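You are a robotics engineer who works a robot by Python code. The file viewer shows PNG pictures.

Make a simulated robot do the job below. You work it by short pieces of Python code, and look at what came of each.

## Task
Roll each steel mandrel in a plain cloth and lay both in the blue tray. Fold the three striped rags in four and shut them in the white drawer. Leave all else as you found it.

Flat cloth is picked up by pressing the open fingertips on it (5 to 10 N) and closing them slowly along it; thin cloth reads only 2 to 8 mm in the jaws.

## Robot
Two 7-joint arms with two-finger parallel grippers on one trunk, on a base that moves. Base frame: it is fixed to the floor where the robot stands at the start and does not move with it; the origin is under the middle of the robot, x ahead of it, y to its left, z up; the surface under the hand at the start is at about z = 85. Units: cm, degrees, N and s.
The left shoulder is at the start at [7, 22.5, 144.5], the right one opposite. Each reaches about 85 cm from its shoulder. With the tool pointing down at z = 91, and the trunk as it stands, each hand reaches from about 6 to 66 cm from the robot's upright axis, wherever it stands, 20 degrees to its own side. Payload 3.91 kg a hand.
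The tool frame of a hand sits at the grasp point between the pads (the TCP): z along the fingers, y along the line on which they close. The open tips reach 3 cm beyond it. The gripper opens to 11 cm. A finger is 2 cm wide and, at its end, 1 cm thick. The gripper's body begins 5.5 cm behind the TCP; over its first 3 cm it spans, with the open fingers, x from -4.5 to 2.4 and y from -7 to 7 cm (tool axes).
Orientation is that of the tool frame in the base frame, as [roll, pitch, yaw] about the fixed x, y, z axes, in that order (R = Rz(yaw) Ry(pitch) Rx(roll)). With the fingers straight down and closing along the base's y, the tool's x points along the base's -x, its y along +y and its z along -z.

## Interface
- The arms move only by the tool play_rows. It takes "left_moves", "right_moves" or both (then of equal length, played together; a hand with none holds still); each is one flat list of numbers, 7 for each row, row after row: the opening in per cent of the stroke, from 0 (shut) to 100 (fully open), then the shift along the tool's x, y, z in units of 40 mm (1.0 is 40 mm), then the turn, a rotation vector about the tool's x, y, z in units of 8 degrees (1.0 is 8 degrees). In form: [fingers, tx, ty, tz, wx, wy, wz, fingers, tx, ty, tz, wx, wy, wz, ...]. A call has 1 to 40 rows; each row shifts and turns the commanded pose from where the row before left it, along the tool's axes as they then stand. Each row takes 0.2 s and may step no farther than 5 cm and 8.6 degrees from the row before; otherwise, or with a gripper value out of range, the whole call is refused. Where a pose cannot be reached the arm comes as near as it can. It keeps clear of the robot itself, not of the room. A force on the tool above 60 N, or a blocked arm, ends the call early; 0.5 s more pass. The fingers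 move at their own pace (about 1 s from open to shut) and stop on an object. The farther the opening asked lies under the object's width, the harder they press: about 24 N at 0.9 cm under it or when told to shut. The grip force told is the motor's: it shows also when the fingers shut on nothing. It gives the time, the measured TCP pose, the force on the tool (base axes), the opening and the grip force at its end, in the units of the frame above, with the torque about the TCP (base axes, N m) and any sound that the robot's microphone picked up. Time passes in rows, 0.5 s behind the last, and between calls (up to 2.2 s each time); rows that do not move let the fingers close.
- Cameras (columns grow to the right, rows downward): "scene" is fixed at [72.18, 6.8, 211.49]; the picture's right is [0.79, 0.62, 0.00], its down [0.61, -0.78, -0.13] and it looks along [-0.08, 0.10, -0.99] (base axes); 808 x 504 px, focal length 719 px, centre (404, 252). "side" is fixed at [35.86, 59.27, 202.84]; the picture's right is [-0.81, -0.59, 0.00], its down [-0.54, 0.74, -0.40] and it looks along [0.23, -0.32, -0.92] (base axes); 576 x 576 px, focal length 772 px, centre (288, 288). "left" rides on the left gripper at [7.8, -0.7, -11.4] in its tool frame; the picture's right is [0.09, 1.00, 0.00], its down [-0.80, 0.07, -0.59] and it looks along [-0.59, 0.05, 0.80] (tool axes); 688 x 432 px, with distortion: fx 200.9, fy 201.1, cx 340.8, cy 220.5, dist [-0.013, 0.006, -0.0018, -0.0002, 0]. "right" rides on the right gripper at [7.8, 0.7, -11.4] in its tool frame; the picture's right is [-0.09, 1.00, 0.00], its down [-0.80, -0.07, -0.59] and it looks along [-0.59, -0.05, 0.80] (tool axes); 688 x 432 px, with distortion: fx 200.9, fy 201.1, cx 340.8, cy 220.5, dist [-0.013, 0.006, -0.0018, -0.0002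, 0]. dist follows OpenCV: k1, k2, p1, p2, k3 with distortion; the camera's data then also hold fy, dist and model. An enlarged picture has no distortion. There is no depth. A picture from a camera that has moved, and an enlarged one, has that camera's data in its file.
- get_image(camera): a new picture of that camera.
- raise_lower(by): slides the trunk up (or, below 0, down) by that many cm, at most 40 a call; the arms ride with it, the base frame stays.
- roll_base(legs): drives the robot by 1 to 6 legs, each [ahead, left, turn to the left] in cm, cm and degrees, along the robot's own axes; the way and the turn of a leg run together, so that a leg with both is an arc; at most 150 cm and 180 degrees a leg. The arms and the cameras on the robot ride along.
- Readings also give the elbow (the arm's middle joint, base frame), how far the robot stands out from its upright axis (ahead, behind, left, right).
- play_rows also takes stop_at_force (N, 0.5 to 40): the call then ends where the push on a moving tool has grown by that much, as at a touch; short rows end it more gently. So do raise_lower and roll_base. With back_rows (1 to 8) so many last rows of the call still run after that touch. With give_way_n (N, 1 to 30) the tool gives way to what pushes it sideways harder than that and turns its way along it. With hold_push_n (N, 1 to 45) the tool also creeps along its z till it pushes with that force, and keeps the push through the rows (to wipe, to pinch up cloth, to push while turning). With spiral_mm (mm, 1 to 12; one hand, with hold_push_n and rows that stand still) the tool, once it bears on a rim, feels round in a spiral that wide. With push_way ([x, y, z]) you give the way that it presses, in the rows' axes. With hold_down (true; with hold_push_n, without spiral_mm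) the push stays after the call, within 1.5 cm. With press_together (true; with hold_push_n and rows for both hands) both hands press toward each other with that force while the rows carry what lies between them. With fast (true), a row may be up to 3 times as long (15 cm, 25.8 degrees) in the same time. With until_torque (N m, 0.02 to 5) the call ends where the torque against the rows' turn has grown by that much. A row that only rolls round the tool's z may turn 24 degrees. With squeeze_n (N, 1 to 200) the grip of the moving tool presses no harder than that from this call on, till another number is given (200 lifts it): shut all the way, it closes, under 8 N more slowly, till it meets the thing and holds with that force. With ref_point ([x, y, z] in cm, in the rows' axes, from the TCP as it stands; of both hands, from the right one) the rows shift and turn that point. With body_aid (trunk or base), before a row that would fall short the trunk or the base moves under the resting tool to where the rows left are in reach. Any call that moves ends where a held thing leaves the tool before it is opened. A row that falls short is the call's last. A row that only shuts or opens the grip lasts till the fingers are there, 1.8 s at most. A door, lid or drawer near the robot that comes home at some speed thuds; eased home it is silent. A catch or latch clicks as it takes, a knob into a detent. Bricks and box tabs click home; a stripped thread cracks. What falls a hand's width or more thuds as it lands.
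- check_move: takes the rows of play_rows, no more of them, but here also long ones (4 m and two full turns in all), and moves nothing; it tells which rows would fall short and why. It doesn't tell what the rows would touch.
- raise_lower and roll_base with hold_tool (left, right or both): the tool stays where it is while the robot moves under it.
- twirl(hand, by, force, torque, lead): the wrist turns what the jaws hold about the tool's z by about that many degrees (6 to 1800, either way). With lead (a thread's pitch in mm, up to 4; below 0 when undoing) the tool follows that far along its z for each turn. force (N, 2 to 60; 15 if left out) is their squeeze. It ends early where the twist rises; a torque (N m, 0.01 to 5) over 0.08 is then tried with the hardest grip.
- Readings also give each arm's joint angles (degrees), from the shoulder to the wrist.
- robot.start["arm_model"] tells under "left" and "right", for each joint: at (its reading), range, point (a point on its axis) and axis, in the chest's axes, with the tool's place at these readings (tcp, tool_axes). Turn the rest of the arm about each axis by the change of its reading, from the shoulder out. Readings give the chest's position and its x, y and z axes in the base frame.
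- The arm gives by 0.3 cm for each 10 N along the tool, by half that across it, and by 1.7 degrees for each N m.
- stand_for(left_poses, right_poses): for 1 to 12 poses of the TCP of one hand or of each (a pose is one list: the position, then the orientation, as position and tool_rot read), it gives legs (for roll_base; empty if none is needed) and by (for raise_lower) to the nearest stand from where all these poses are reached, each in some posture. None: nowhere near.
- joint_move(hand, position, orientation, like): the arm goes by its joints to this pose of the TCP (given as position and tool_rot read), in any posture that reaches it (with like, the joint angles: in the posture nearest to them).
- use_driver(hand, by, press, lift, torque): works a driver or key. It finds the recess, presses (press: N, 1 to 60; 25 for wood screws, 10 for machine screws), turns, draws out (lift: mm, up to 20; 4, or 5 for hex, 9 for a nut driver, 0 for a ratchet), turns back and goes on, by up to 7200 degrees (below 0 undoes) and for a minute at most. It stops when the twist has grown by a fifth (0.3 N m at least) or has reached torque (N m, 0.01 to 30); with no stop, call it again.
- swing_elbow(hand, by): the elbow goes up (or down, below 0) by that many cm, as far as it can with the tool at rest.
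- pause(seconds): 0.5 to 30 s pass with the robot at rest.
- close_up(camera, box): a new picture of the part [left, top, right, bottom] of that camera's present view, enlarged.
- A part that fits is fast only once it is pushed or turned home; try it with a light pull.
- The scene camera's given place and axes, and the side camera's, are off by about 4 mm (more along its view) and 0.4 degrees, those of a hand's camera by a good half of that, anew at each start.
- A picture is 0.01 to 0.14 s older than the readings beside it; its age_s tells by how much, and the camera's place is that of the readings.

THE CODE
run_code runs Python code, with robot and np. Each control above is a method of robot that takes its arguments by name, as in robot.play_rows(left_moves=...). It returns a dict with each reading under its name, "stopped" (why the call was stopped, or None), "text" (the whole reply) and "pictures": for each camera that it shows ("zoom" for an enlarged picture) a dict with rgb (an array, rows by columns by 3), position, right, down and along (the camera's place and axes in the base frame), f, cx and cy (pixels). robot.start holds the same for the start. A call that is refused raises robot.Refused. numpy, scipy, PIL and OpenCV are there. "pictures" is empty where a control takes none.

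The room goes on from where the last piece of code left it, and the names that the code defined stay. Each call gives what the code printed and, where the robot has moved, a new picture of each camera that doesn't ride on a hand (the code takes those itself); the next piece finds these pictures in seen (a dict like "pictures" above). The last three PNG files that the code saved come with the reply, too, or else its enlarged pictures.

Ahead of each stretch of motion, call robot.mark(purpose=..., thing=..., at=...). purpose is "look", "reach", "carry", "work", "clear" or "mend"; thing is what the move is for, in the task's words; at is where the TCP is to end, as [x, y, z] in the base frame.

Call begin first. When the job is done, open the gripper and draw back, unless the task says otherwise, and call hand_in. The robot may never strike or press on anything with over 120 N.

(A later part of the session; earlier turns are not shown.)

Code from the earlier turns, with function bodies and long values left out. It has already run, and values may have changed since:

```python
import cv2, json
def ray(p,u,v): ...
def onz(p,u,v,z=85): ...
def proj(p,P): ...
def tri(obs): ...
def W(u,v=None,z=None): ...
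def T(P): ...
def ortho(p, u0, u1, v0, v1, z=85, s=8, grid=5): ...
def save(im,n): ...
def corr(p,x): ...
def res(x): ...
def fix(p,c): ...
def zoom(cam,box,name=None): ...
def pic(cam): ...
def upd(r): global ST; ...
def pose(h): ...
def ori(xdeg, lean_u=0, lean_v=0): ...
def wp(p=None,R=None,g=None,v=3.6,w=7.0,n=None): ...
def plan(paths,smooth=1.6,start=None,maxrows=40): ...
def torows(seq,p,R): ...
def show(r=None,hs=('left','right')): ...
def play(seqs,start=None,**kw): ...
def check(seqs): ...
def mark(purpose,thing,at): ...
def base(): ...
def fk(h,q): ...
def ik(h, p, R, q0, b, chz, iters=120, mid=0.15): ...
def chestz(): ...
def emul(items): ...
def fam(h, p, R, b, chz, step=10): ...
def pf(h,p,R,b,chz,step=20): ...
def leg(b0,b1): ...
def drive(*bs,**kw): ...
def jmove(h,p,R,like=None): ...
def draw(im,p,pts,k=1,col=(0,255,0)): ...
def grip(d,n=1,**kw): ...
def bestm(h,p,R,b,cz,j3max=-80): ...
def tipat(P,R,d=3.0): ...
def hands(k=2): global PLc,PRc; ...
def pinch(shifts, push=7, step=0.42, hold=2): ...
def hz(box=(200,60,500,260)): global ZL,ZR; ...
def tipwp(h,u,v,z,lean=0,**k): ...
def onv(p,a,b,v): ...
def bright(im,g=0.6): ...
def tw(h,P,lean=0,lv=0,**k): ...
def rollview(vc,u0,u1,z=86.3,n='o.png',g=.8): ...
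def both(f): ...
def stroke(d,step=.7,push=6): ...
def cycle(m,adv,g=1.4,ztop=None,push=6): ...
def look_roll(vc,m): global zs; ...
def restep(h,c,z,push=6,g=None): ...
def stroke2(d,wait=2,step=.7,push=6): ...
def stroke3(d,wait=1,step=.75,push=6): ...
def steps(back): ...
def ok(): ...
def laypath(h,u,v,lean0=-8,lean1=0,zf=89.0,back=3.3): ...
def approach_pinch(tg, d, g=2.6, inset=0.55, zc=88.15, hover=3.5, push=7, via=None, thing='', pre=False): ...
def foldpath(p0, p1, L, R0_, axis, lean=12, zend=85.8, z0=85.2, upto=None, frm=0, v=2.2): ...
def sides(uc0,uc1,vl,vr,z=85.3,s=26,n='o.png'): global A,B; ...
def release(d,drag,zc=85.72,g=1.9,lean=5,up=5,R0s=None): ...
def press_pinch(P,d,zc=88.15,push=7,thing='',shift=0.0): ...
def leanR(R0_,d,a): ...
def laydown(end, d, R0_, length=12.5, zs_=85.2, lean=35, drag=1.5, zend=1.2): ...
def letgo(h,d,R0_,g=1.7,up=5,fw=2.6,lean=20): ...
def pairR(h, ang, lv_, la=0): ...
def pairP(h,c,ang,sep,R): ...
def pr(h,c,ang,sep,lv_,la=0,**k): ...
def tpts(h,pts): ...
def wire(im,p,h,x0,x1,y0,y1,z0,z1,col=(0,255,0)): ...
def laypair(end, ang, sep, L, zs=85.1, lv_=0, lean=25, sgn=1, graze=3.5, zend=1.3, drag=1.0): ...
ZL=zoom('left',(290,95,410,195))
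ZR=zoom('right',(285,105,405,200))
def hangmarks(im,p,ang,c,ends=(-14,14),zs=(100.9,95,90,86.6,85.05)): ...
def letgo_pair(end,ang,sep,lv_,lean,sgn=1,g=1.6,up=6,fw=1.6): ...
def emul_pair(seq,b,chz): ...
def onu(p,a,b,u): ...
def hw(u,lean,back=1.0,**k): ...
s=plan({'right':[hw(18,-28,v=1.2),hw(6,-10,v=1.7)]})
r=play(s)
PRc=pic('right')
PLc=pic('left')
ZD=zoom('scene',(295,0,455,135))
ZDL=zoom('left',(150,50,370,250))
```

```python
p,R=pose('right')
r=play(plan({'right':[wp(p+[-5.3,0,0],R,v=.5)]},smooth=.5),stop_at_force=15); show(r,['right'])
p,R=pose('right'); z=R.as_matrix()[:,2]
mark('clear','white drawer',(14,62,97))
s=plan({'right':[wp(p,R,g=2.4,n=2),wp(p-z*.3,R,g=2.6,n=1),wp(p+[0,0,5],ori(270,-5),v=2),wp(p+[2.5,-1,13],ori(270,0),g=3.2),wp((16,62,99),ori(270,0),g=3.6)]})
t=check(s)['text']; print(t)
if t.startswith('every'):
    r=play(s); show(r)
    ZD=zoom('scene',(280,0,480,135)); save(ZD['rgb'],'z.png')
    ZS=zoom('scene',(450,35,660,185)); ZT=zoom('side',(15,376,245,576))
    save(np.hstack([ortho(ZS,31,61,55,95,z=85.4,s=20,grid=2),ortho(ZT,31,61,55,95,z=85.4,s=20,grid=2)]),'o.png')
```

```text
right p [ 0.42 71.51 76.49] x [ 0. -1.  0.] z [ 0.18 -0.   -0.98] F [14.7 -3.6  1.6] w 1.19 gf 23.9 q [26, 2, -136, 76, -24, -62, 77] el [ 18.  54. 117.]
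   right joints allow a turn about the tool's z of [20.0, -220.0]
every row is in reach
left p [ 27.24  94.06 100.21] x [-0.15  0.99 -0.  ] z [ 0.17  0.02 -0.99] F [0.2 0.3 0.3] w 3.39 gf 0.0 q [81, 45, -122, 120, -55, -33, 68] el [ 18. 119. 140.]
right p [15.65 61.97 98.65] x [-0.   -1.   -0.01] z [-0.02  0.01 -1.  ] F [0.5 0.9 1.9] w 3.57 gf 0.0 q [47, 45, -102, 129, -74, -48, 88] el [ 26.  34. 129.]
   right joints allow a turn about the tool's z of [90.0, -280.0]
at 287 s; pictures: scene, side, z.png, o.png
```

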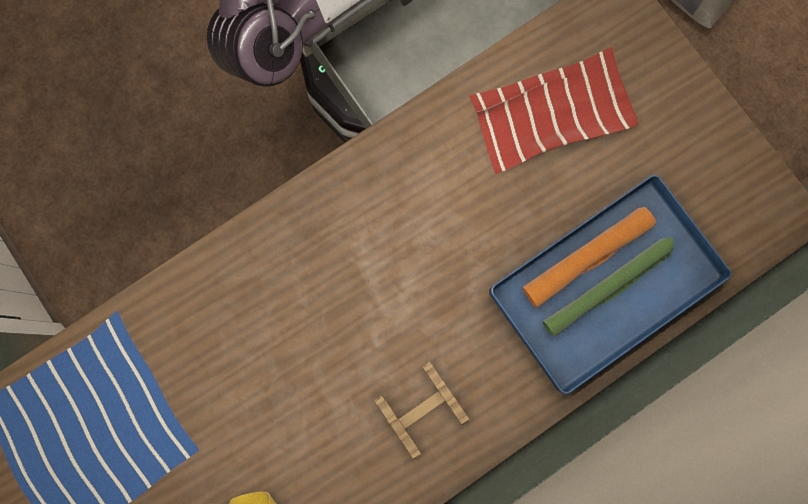

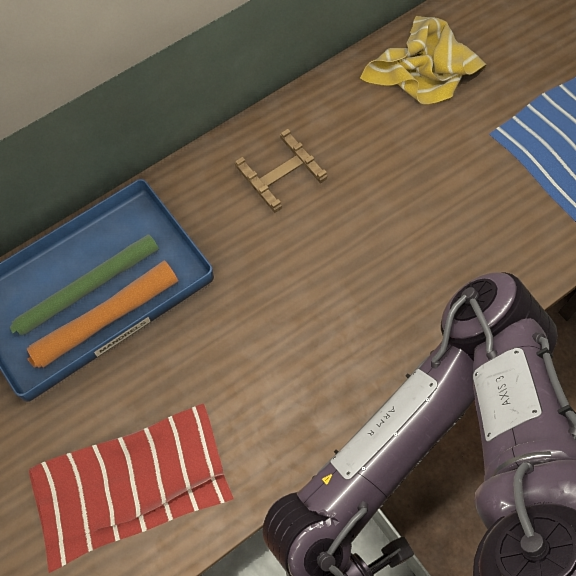

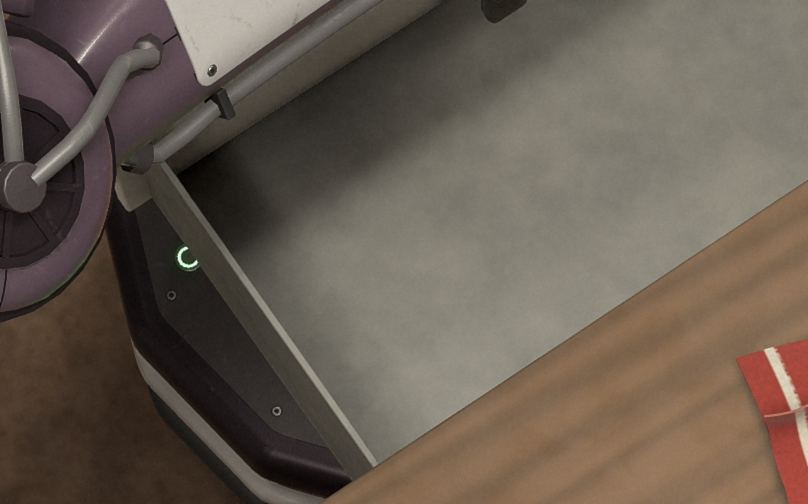

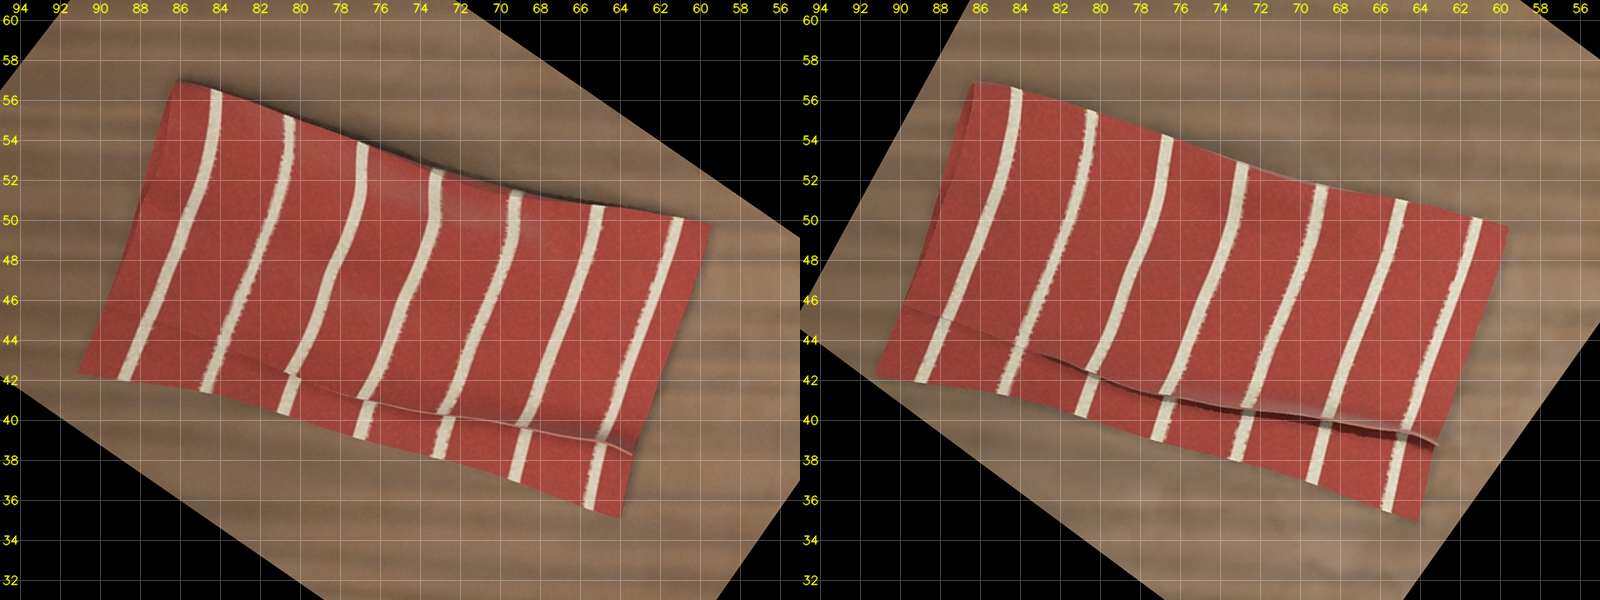

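```python
show(); print(base(),chestz(),[T(onz(ZD,*px,72.2)).round(2) for px in ((180,172),(440,2))])
C2=np.array([46.85,74.9]); A2=72.5; SEP2=7.5; LV2=10
path=both(lambda h:[pr(h,(38,75,96),32,24,5,g=3.7),pr(h,(45.5,75,92.5),64,12,9),pr(h,(*C2,89.3),A2,SEP2,LV2,v=2.2,w=5),pr(h,(*C2,86.4),A2,SEP2,LV2,v=1.3)])
s=plan(path); t=check(s)['text']; print(len(s['left']),t)
if t.startswith('every'):
    mark('reach','red striped rag',path['right'][-1]['p']); r=play(s); show(r)
    hz((230,100,460,250))
```

```text
left p [ 27.24  94.06 100.21] x [-0.15  0.99 -0.  ] z [ 0.17  0.02 -0.99] F [0.2 0.3 0.3] w 3.39 gf 0.0 q [81, 45, -122, 120, -55, -33, 68] el [ 18. 119. 140.]
right p [15.65 61.97 98.65] x [-0.   -1.   -0.01] z [-0.02  0.01 -1.  ] F [0.5 0.9 1.9] w 3.57 gf 0.0 q [47, 45, -102, 129, -74, -48, 88] el [ 26.  34. 129.]
[-4.21059762 72.60234616  8.9       ] 144.6 [array([ 5.84, 48.88, 72.2 ]), array([ 5.78, 66.15, 72.2 ])]
19 every row is in reach
left p [42.75 76.14 89.26] x [-0.94  0.3  -0.18] z [ 0.17 -0.05 -0.98] F [1.3 0.5 1.7] w 3.68 gf 0.1 q [60, 4, -105, 61, -51, -23, 116] el [ 25. 100. 129.]
right p [51.13 73.85 89.26] x [ 0.94 -0.29 -0.17] z [-0.17  0.05 -0.98] F [1.9 0.4 2.1] w 3.57 gf 0.0 q [63, -13, -141, 13, -51, 41, -15] el [ 30.  63. 130.]
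   left joints allow a turn about the tool's z of [170.0, -160.0]
   right joints allow a turn about the tool's z of [160.0, -170.0]
at 292 s; pictures: scene, side, h.png
```

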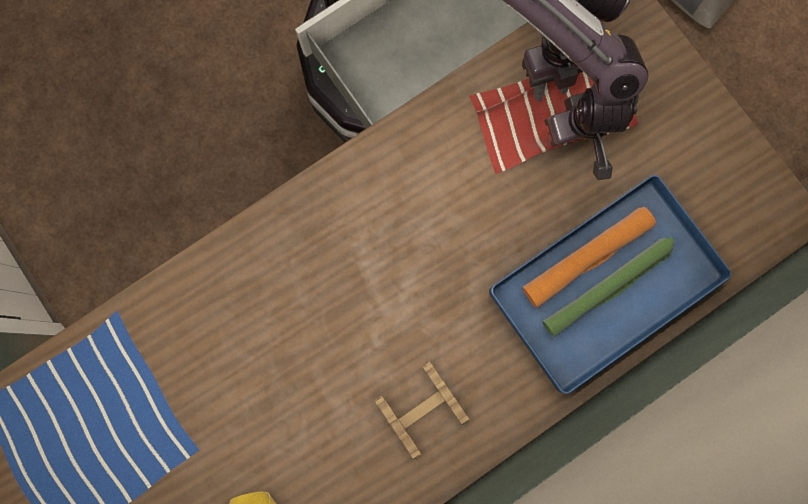

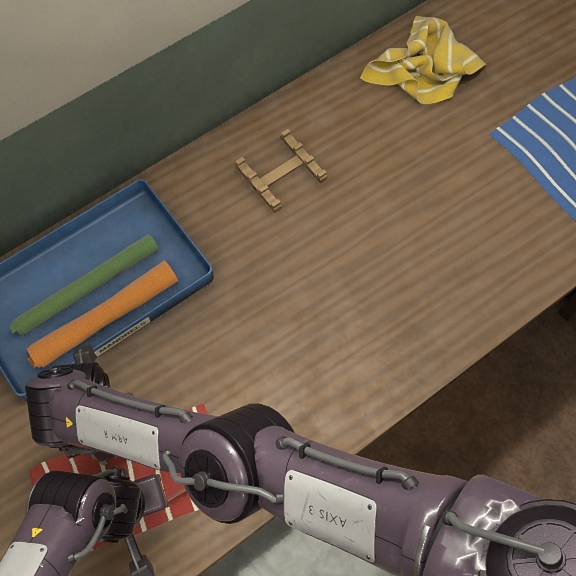

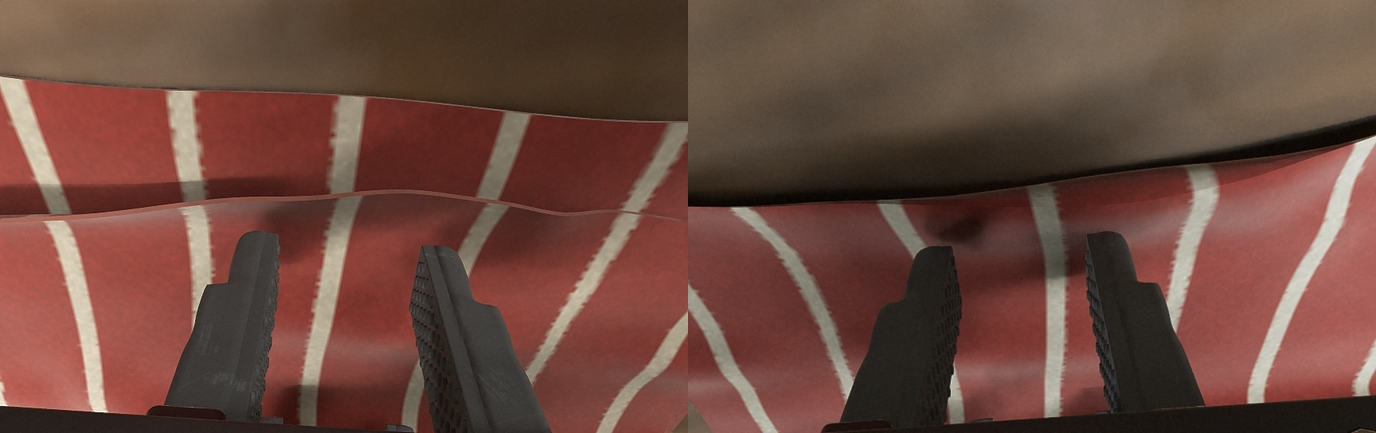

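```python
r=upd(robot.raise_lower(by=-5,hold_tool='both')); show(r); print(chestz())
def press_pair(c,ang,sep,lv_,ztip,push=8,thing=''):
    P=both(lambda h:pr(h,(c[0],c[1],ztip),ang,sep,lv_))
    mark('work',thing,P['right']['p'])
    r=play(plan(both(lambda h:[wp(P[h]['p'],P[h]['R'],n=2),wp(n=4)]),smooth=.01),hold_push_n=push); show(r); return r
r=press_pair(C2,A2,SEP2,LV2,85.45,thing='red striped rag')
hz((230,100,460,250))
```

```text
left p [42.8  76.14 89.22] x [-0.94  0.3  -0.18] z [ 0.17 -0.05 -0.98] F [-0.2  0.3  1.1] w 3.68 gf 0.1 q [65, 7, -102, 70, -58, -24, 122] el [ 26. 101. 126.]
right p [51.1  73.77 89.31] x [ 0.94 -0.29 -0.17] z [-0.16  0.05 -0.99] F [0.9 1.1 1.9] w 3.57 gf 0.1 q [72, -1, -118, 34, -63, 20, -22] el [ 34.  58. 130.]
139.55
left p [42.71 76.14 88.38] x [-0.94  0.29 -0.17] z [ 0.16 -0.05 -0.99] F [-0.4  0.8  7.5] w 3.68 gf 0.0 q [64, 6, -103, 68, -57, -24, 122] el [ 26. 101. 126.]
right p [50.93 73.57 88.3 ] x [ 0.94 -0.29 -0.17] z [-0.16  0.05 -0.99] F [ 2.1 -0.7  8.5] w 3.57 gf 0.1 q [71, -2, -119, 32, -62, 21, -22] el [ 33.  58. 129.]
   left_mean force [-0.32, 0.91, 6.33]
   right_mean force [1.97, -1.24, 5.96]
   left joints allow a turn about the tool's z of [160.0, -150.0]
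   right joints allow a turn about the tool's z of [160.0, -160.0]
at 295 s; pictures: scene, side, h.png
```

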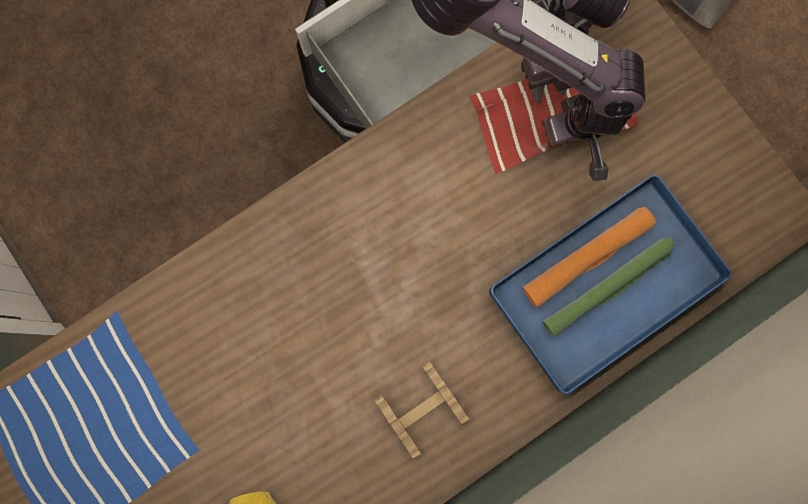

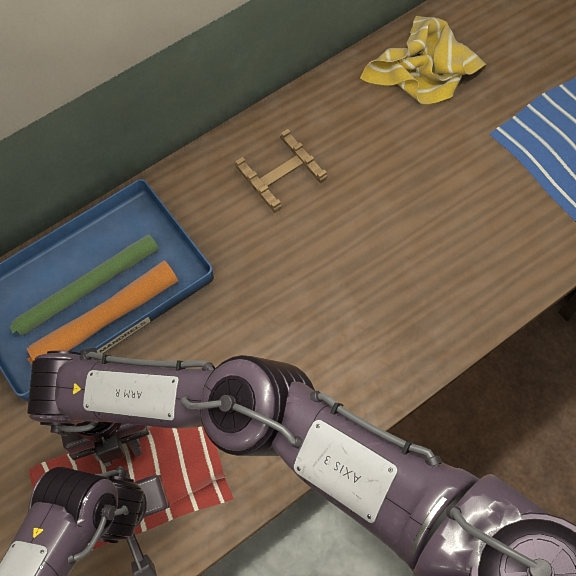

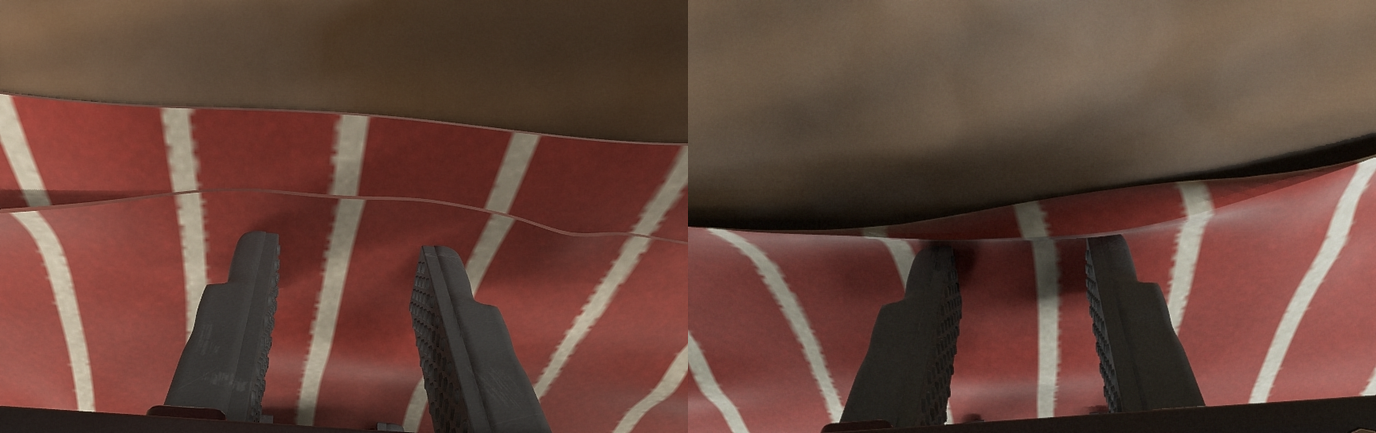

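```python
r=pinch({'left':[0,0,0],'right':[0,0,0]},push=8); show(r)
hz((200,80,490,260))
```

```text
left p [42.78 76.14 88.39] x [-0.94  0.29 -0.18] z [ 0.17 -0.05 -0.98] F [2.4 1.5 7. ] w 0.49 gf 3.7 q [64, 6, -102, 68, -56, -24, 121] el [ 26. 101. 126.]
right p [50.9  73.65 88.3 ] x [ 0.94 -0.3  -0.17] z [-0.17  0.05 -0.98] F [-1.3 -1.8 10.3] w 0.46 gf 4.3 q [71, -3, -120, 30, -62, 22, -23] el [ 33.  59. 129.]
   left_mean force [1.55, 1.01, 8.03]
   right_mean force [-1.11, -1.14, 8.11]
   left joints allow a turn about the tool's z of [160.0, -150.0]
   right joints allow a turn about the tool's z of [160.0, -160.0]
at 304 s; pictures: scene, side, h.png
```

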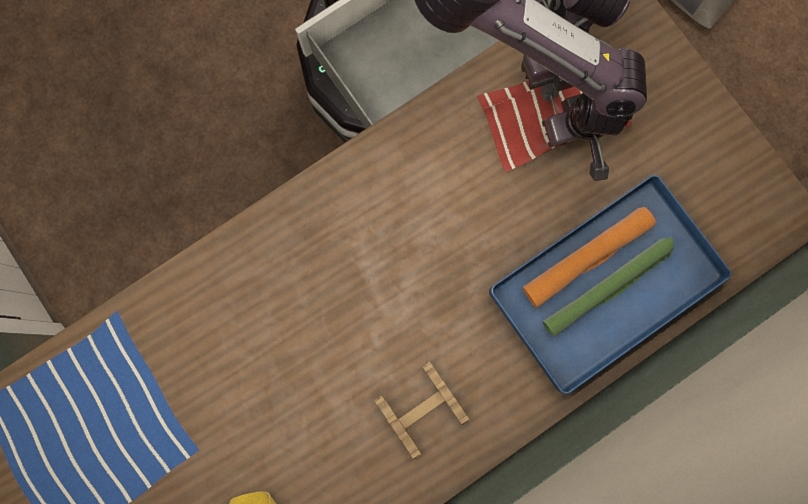

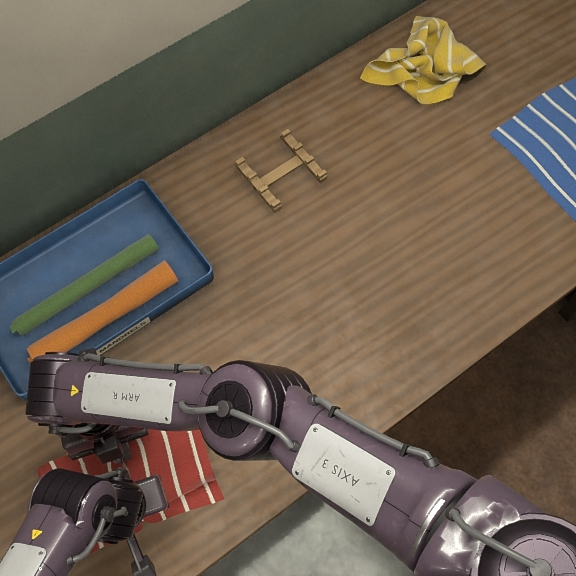

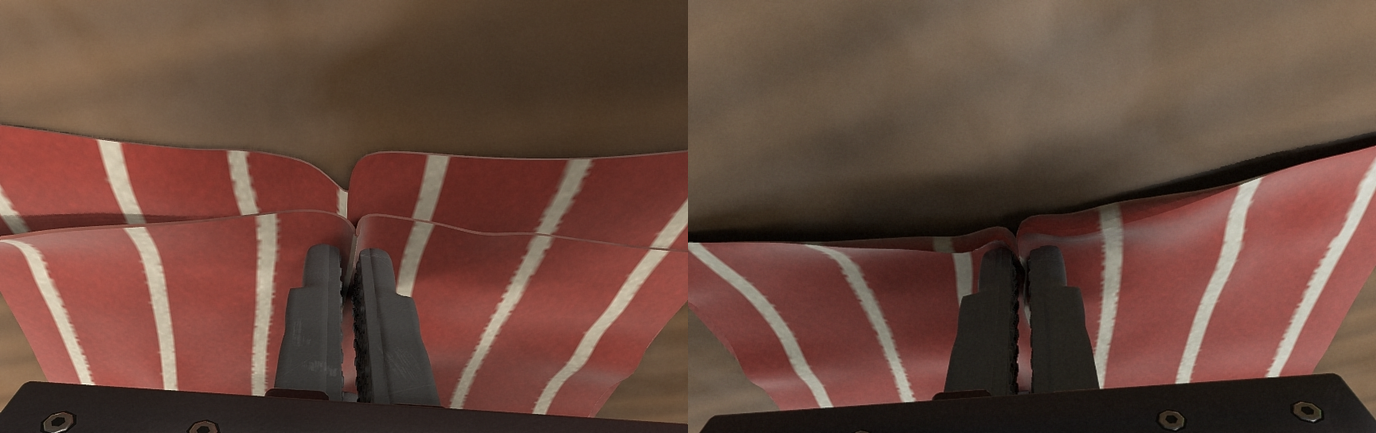

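```python
tips=both(lambda h:pose(h)[0]+3*pose(h)[1].as_matrix()[:,2]); cc=(tips['left']+tips['right'])/2; SEPn=np.linalg.norm(tips['left']-tips['right']); print(cc,SEPn)
lift=both(lambda h:[pr(h,(cc[0],cc[1],87),A2,SEPn,LV2,v=.8),pr(h,(cc[0]-.5,cc[1],97),A2-3,SEPn,LV2,v=2),pr(h,(cc[0]-4,cc[1]+1,100.3),A2-18,SEPn,LV2,v=2.2),pr(h,(20,84,99.5),3,SEPn,LV2,v=3,w=6.5)])
s=plan(lift); print(len(s['left']),check(s)['text'])
for tail in ([(2,85.5,95),(2,85.5,90),(8,85.5,86),(14,85.5,78),(20,85.5,73.5)],[(10,85.5,95),(7.5,85.5,85),(12,85.5,82),(20,85.5,73.5)]):
    s2=plan(both(lambda h:lift[h]+[pr(h,t,0,SEPn,LV2) for t in tail])); print(len(s2['left']),check(s2)['text'][:400])
t=check(s)['text']
if t.startswith('every'):
    mark('carry','red striped rag',pr('right',(20,85.5,73.5),0,SEPn,LV2)['p']); r=play(s); show(r)
    hz((250,60,440,240))
```

```text
[46.84921438 74.88744657 85.39196531] 7.433452336322841
20 every row is in reach
34 left hand would fall short: row 24 (row 24: joint 4, 5 at its end (1 is at the shoulder); short by 3.5 cm and 1.0 degrees; another posture of the arm reaches the last pose; with body_aid the robot looks for a place from which the rows are in reach)
right hand would fall short: row 22, 23, 24, 25 (row 22: the arm would meet the robot's body; short by 1.9 cm and 0.0 degrees; another posture of the a
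31 right hand would fall short: row 23 (row 23: the arm would meet the robot's body; short by 3.2 cm and 0.0 degrees; another posture of the arm reaches the last pose; with body_aid the robot looks for a place from which the rows are in reach)
left p [ 19.84  88.29 102.34] x [-0.05  0.98 -0.17] z [ 0.   -0.17 -0.99] F [ 0.5 -2.5  0.2] w 0.32 gf 24.2 q [79, 51, -108, 136, -66, -21, 74] el [ 16. 120. 135.]
right p [ 19.96  79.66 102.28] x [ 0.05 -0.98 -0.18] z [-0.01  0.18 -0.98] F [0.9 1.8 0.1] w 0.23 gf 24.4 q [78, 12, -105, 122, -72, -24, 112] el [ 36.  51. 133.]
   left joints allow a turn about the tool's z of [170.0, -100.0]
   right joints allow a turn about the tool's z of [60.0, -170.0]
at 310 s; pictures: scene, side, h.png
```

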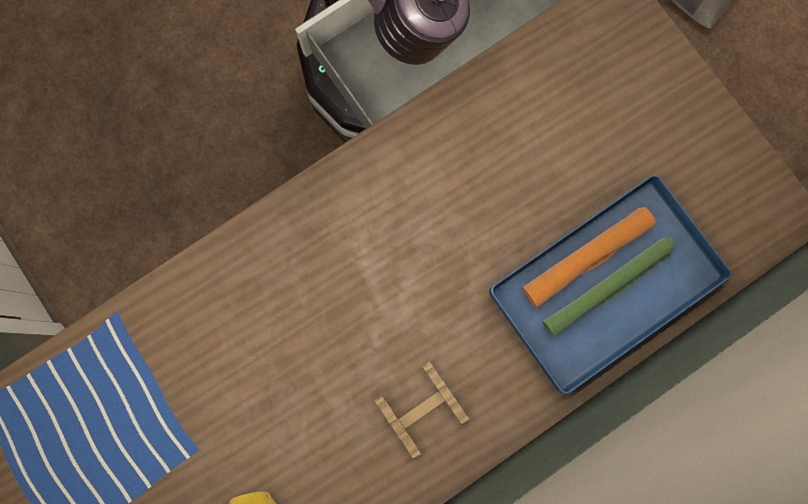

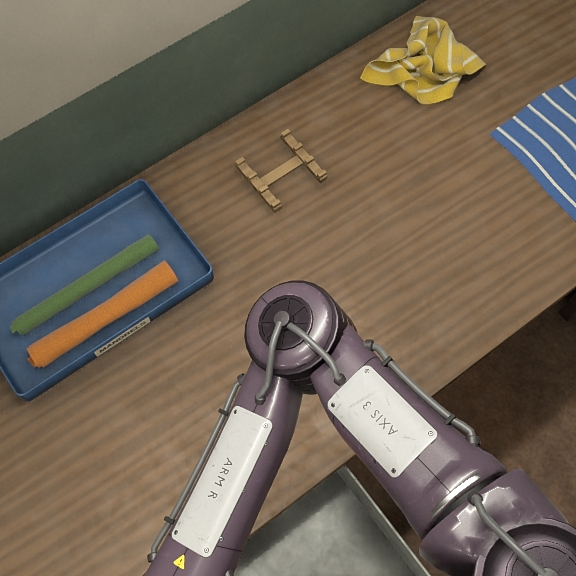

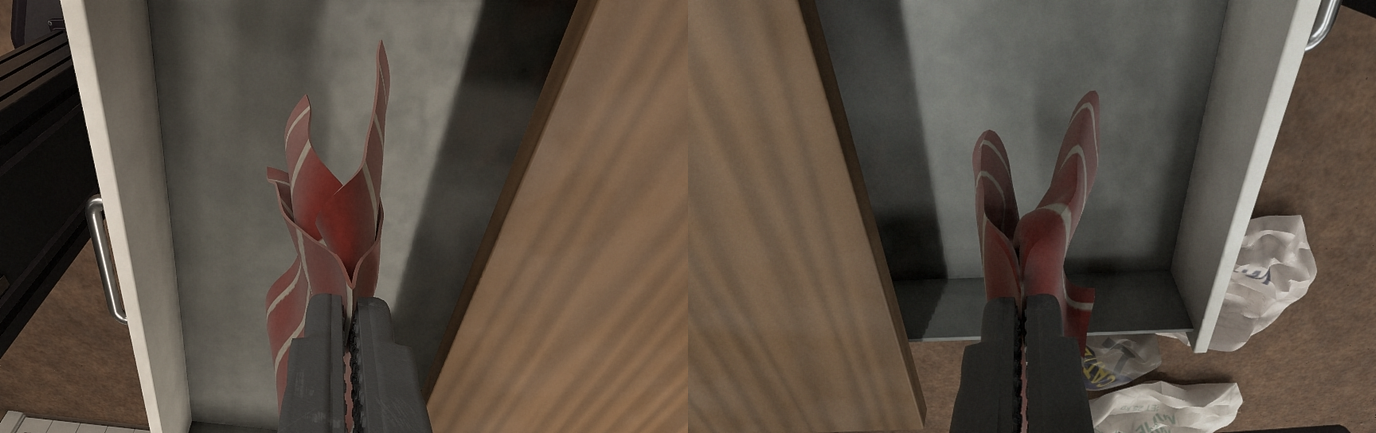

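```python
tips=both(lambda h:pose(h)[0]+3*pose(h)[1].as_matrix()[:,2]); print(tips)
for z in (86.5,87.3,88):
    print(z,'L',[T(onz(ZL,*px,z)).round(1) for px in ((381,40),(306,95),(268,168))],'R',[T(onz(ZR,*px,z)).round(1) for px in ((406,90),(300,131))])
# drawer floor line on the left wall / front panel
for z in (71.5,72,72.5): print(z,T(onz(ZR,1171-688,272,z)).round(2),T(onz(ZR,1226-688,5,z)).round(2),T(onz(ZL,191,424,z)).round(2),T(onz(ZL,148,5,z)).round(2))
print('panel top inner',T(onz(ZL,88,5,82)).round(2),T(onz(ZL,168,425,82)).round(2),T(onz(ZR,1196-688,348,82)).round(2))
```

```text
{'left': array([19.84680651, 87.7835786 , 99.38384835]), 'right': array([19.94244962, 80.1914411 , 99.32741767])}
86.5 L [array([20.5, 93.2, 86.5]), array([17.5, 90.6, 86.5]), array([15.8, 87. , 86.5])] R [array([16.1, 76.9, 86.5]), array([21.3, 78.5, 86.5])]
87.3 L [array([20.4, 93.4, 87.3]), array([17.5, 90.9, 87.3]), array([15.9, 87.3, 87.3])] R [array([16.2, 76.6, 87.3]), array([21.2, 78.2, 87.3])]
88 L [array([20.4, 93.5, 88. ]), array([17.5, 91. , 88. ]), array([16. , 87.6, 88. ])] R [array([16.3, 76.5, 88. ]), array([21.2, 78. , 88. ])]
71.5 [ 5.35 97.18 71.5 ] [ 5.56 76.25 71.5 ] [ 5.62 45.37 71.5 ] [ 5.91 90.26 71.5 ]
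72 [ 5.52 96.84 72.  ] [ 5.73 76.17 72.  ] [ 5.78 46.01 72.  ] [ 6.06 90.35 72.  ]
72.5 [ 5.7  96.51 72.5 ] [ 5.9  76.09 72.5 ] [ 5.93 46.65 72.5 ] [ 6.22 90.44 72.5 ]
panel top inner [ 6.13 91.76 82.  ] [ 6.61 58.36 82.  ] [ 5.5  97.79 82.  ]
at 310 s; pictures: none, as the robot has not moved
```

```python
ZF=72.7
def drawer_lay(vc,L=12.3,u0=8.8,u1=20.6,lean0=14,lean1=4,sep=7.5,lv_=10):
    pts=[((u0+3,ZF+L+7),lean0*.7,3.2),((u0,ZF+L+.9),lean0,2.2),((u0+2.2,ZF+L-.5),lean0,1.2),((u0+4.8,ZF+L-1.9),lean0,1.3),((u1-3.2,ZF+6),lean0*.7,1.6),((u1-.6,ZF+2.3),lean1,1.4),((u1,ZF+1.55),lean1,.8)]
    return both(lambda h:[pr(h,(p[0],vc,p[1]),0,sep,lv_,la,v=v) for p,la,v in pts])
for u0,l0 in ((8.8,14),(8.8,20),(9.5,20),(8,20)):
    s=plan(drawer_lay(86.0,u0=u0,lean0=l0,sep=SEPn)); print(u0,l0,len(s['left']),check(s)['text'][:300])
```

```text
8.8 14 21 every row is in reach
8.8 20 21 every row is in reach
9.5 20 20 every row is in reach
8 20 21 every row is in reach
at 310 s; pictures: scene, side
```

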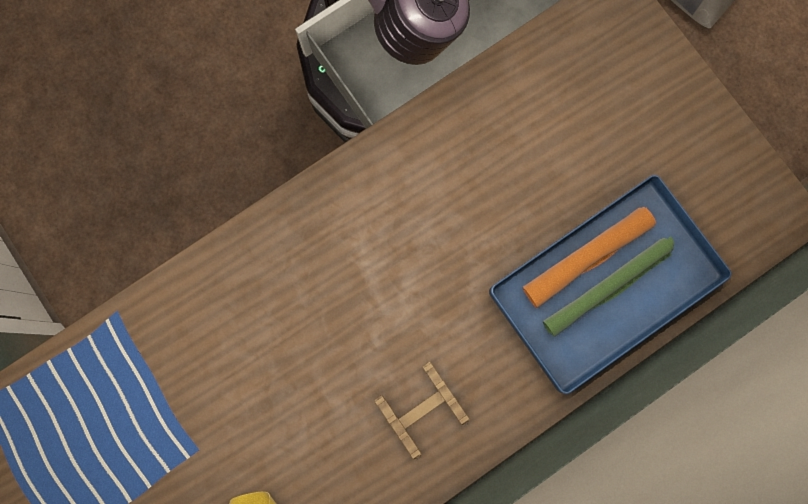

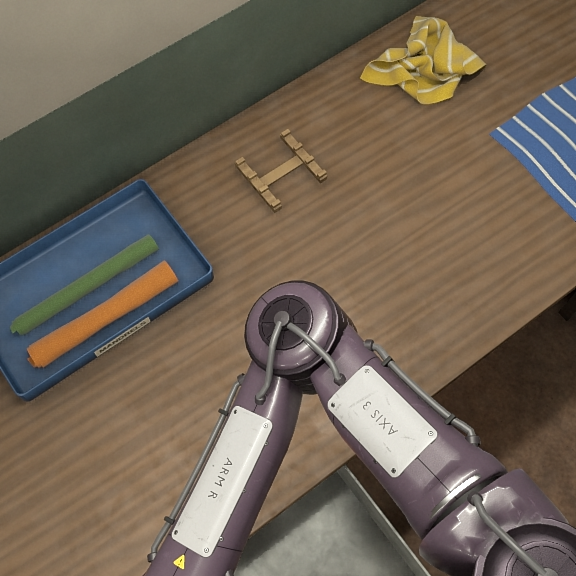

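```python
def drawer_lay(vc,L=12.3,u0=9.3,u1=20.6,lean0=12,lean1=4,sep=7.5,lv_=10):
    pts=[((u0+4,ZF+L+6.5),4,3.0),((u0,ZF+L+.9),lean0,2.0),((u0+2.2,ZF+L-.5),lean0,1.2),((u0+4.8,ZF+L-1.9),lean0,1.3),((u1-2.8,ZF+6),lean0*.7,1.6),((u1-.6,ZF+2.4),lean1,1.4),((u1,ZF+1.7),lean1,.8)]
    return both(lambda h:[pr(h,(p[0],vc,p[1]),0,sep,lv_,la,v=v) for p,la,v in pts])
P=drawer_lay(86.0,sep=SEPn); s=plan(P); t=check(s)['text']; print(t)
if t.startswith('every'):
    mark('carry','red striped rag',P['right'][-1]['p']); r=play(s); show(r)
    hands(1); hz((130,0,560,270))
```

```text
every row is in reach
left p [20.78 90.26 77.31] x [-0.01  0.98 -0.18] z [-0.07 -0.18 -0.98] F [-0.6 -1.8  2.7] w 0.32 gf 23.5 q [52, 36, -118, 90, -34, -19, 37] el [ 16. 115. 123.]
right p [20.73 81.71 77.32] x [-0.01 -0.99 -0.17] z [-0.07  0.17 -0.98] F [ 1.1 -0.1  1.7] w 0.23 gf 24.3 q [54, 2, -125, 76, -36, -21, 79] el [ 30.  55. 121.]
   left joints allow a turn about the tool's z of [170.0, -160.0]
   right joints allow a turn about the tool's z of [160.0, -170.0]
at 315 s; pictures: scene, side, l.png, r.png, h.png
```

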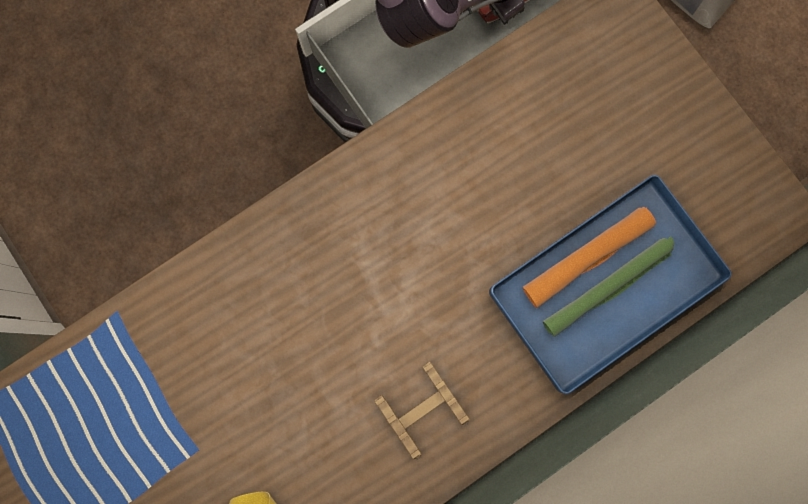

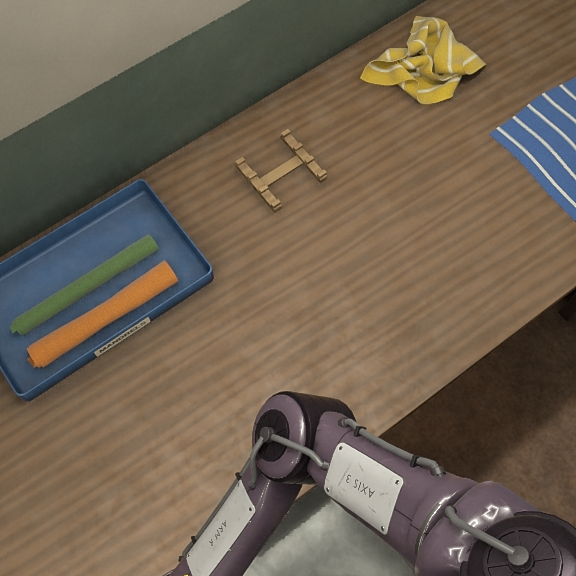

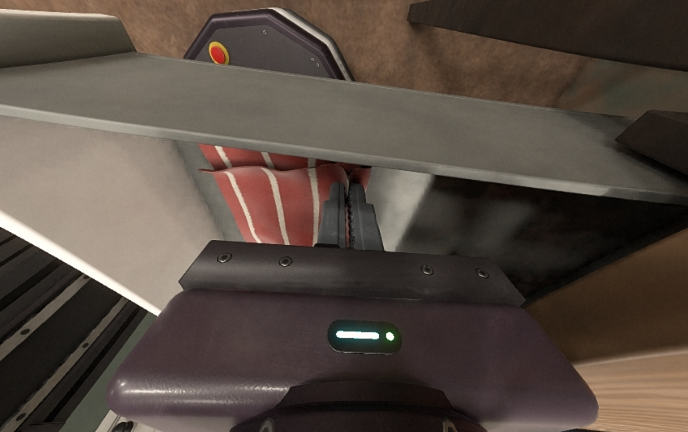

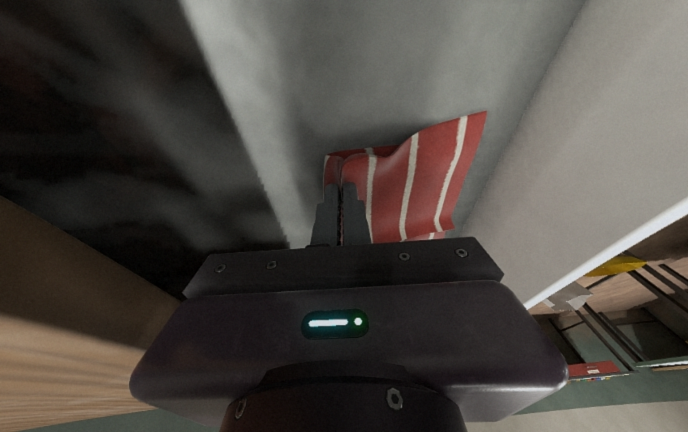

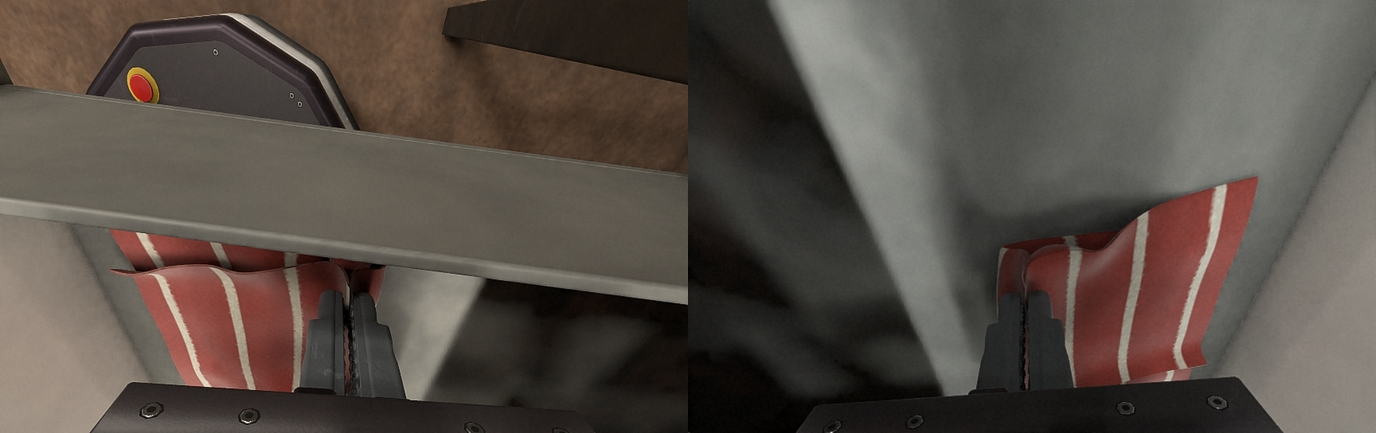

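```python
def drawer_go(vc,u1=20.6,sep=7.5,lv_=10,z=ZF+1.7):
    return both(lambda h:[pr(h,(u1+.2,vc,z),0,sep,lv_,3,g=1.3,n=2),pr(h,(u1+.8,vc,z+.3),0,sep,lv_,-1,g=1.8,n=2),pr(h,(u1+2.0,vc,z+2.0),0,sep,lv_,-8,v=1.0,w=4),pr(h,(u1+1.8,vc,z+5),0,sep+.6,lv_,-8,v=1.8)])
P=drawer_go(86.0,sep=SEPn)
for h in P: P[h]+=[pr(h,(22,82,89),0,14,7,-4,g=3.0),pr(h,(27,77,96),4,21,0,0,g=3.6)]
s=plan(P); t=check(s)['text']; print(t,len(s['left']))
if t.startswith('every'):
    mark('clear','red striped rag',P['right'][-1]['p']); r=play(s); show(r)
    hands(1)
    A=zoom('left',(100,0,400,250)); B=zoom('right',(300,0,600,250))
    save(bright(np.hstack([ortho(A,2,32,68,100,z=73.3,s=20,grid=2),ortho(B,2,32,68,100,z=73.3,s=20,grid=2)]),.8),'o.png')
```

```text
every row is in reach 16
left p [26.3  87.35 99.13] x [-0.06  1.    0.  ] z [ 0.  0. -1.] F [-0.6 -0.2  1. ] w 3.62 gf 0.0 q [79, 34, -108, 119, -73, -20, 79] el [ 22. 114. 134.]
right p [27.59 66.41 99.03] x [ 0.06 -1.    0.  ] z [ 0. -0. -1.] F [ 0.  -0.4  0.6] w 3.62 gf 0.1 q [84, 33, -115, 123, -68, -20, 93] el [ 34.  41. 136.]
   left joints allow a turn about the tool's z of [260.0, -90.0]
   right joints allow a turn about the tool's z of [80.0, -270.0]
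at 319 s; pictures: scene, side, l.png, r.png, o.png
```

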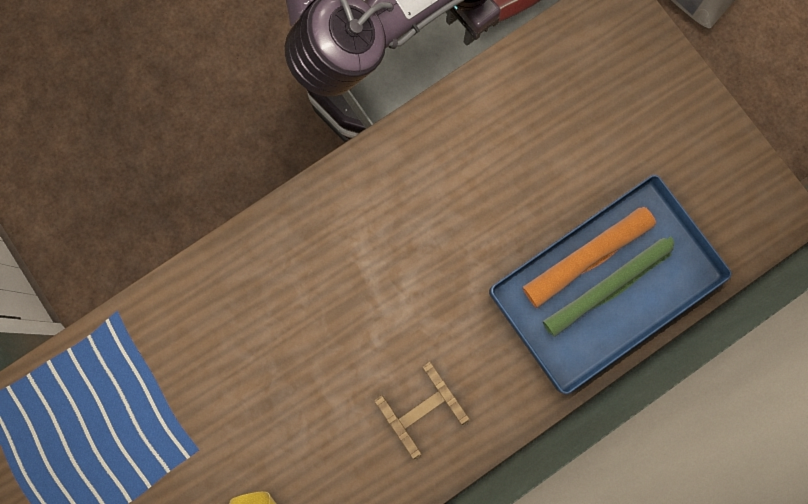

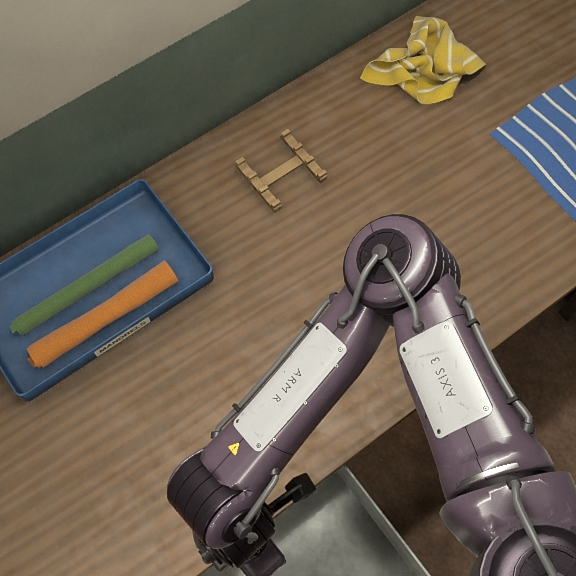

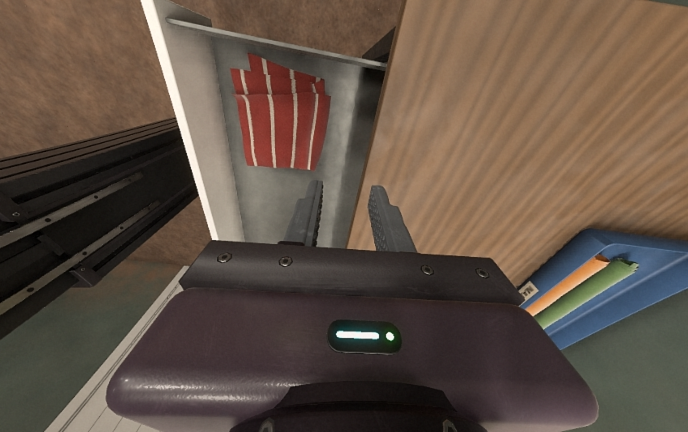

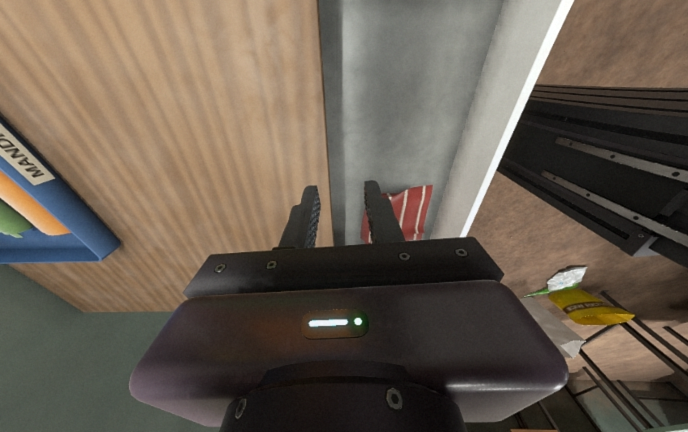

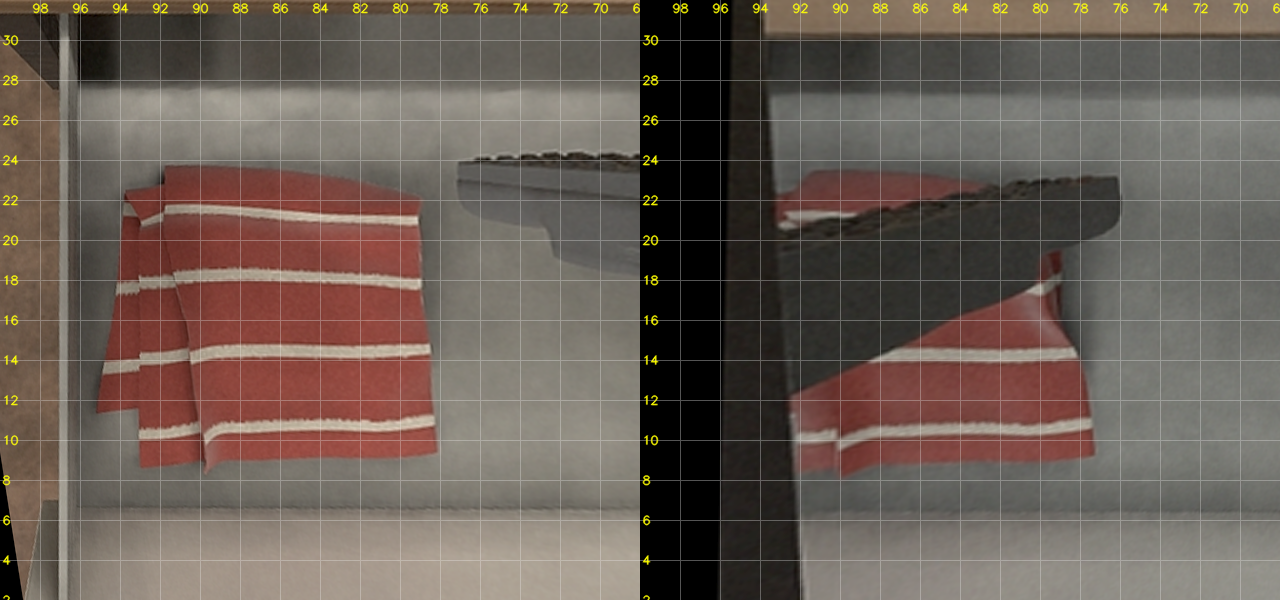

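```python
A=zoom('left',(0,232,318,432),'z.png'); B=zoom('scene',(0,200,300,504),'z2.png')
print([T(onz(pic('scene'),*px,0)).round(1) for px in ((0,237),(62,326),(20,275))])
for b in ((9,3,-20),(10,5,-25),(8,0,-12)):
    seq=[((b[0]+32*np.cos(np.radians(b[2])),b[1]+32*np.sin(np.radians(b[2])),96),b[2],21,0),((46,-24,92),-1,21,0),((46,-24,85.1),-1,21,0),((46,-24,100),-1,21,0),((40,-8,100),b[2],21,0)]
    print(b,emul_pair(seq,b,chestz())[:200])
    pf('right',(46,-34.6,88.2),ori(270),b,chestz(),step=20)
```

```text
[array([-30.1, -52.1,   0. ]), array([  3.1, -50.4,   0. ]), array([-16.9, -53. ,   0. ])]
(9, 3, -20) every row is in reach
right (46, -34.6, 88.2) (9, 3, -20) 139.58
     [ 23  22 -20  69 -81 -63 -18] [ 16. -35. 114.] 3
     [ 31  30 -40  70 -78 -47  -8] [ 17. -39. 118.] 6
     [ 41  36 -60  72 -73 -34   0] [ 19. -42. 121.] 11
     [ 53  38 -80  74 -67 -23   8] [ 21. -44. 125.] 17
     [  65   38 -100   76  -60  -13   16] [ 23. -44. 129.] 24
     [  76   34 -120   78  -51   -4   25] [ 26. -44. 133.] 27
     [  87   27 -140   81  -39    5   37] [ 29. -42. 137.] 7
(10, 5, -25) every row is in reach
right (46, -34.6, 88.2) (10, 5, -25) 139.58
     [ 26  18 -20  65 -78 -65 -26] [ 16. -32. 115.] 6
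     [ 34  26 -40  65 -78 -49 -15] [ 17. -36. 118.] 6
     [ 43  31 -60  66 -74 -35  -6] [ 18. -39. 121.] 10
     [ 54  34 -80  68 -68 -23   3] [ 20. -41. 125.] 16
     [  65   33 -100   71  -61  -12   12] [ 22. -42. 128.] 23
     [  76   30 -120   73  -52   -1   21] [ 25. -42. 132.] 27
     [  86   22 -140   76  -39    8   34] [ 28. -40. 136.] 7
(8, 0, -12) every row is in reach
right (46, -34.6, 88.2) (8, 0, -12) 139.58
     [ 17  29 -20  77 -83 -58  -7] [ 17. -39. 115.] 1
     [ 26  38 -40  79 -78 -44   2] [ 18. -43. 118.] 6
     [ 37  44 -60  80 -72 -32   9] [ 20. -46. 122.] 12
     [ 50  47 -80  82 -66 -23  16] [ 23. -47. 126.] 18
     [  63   46 -100   84  -59  -15   23] [ 25. -48. 129.] 25
     [  76   43 -120   86  -50   -7   31] [ 28. -47. 133.] 27
     [  87   35 -140   87  -39    0   41] [ 31. -45. 137.] 7
at 319 s; pictures: scene, side, z.png, z2.png
```

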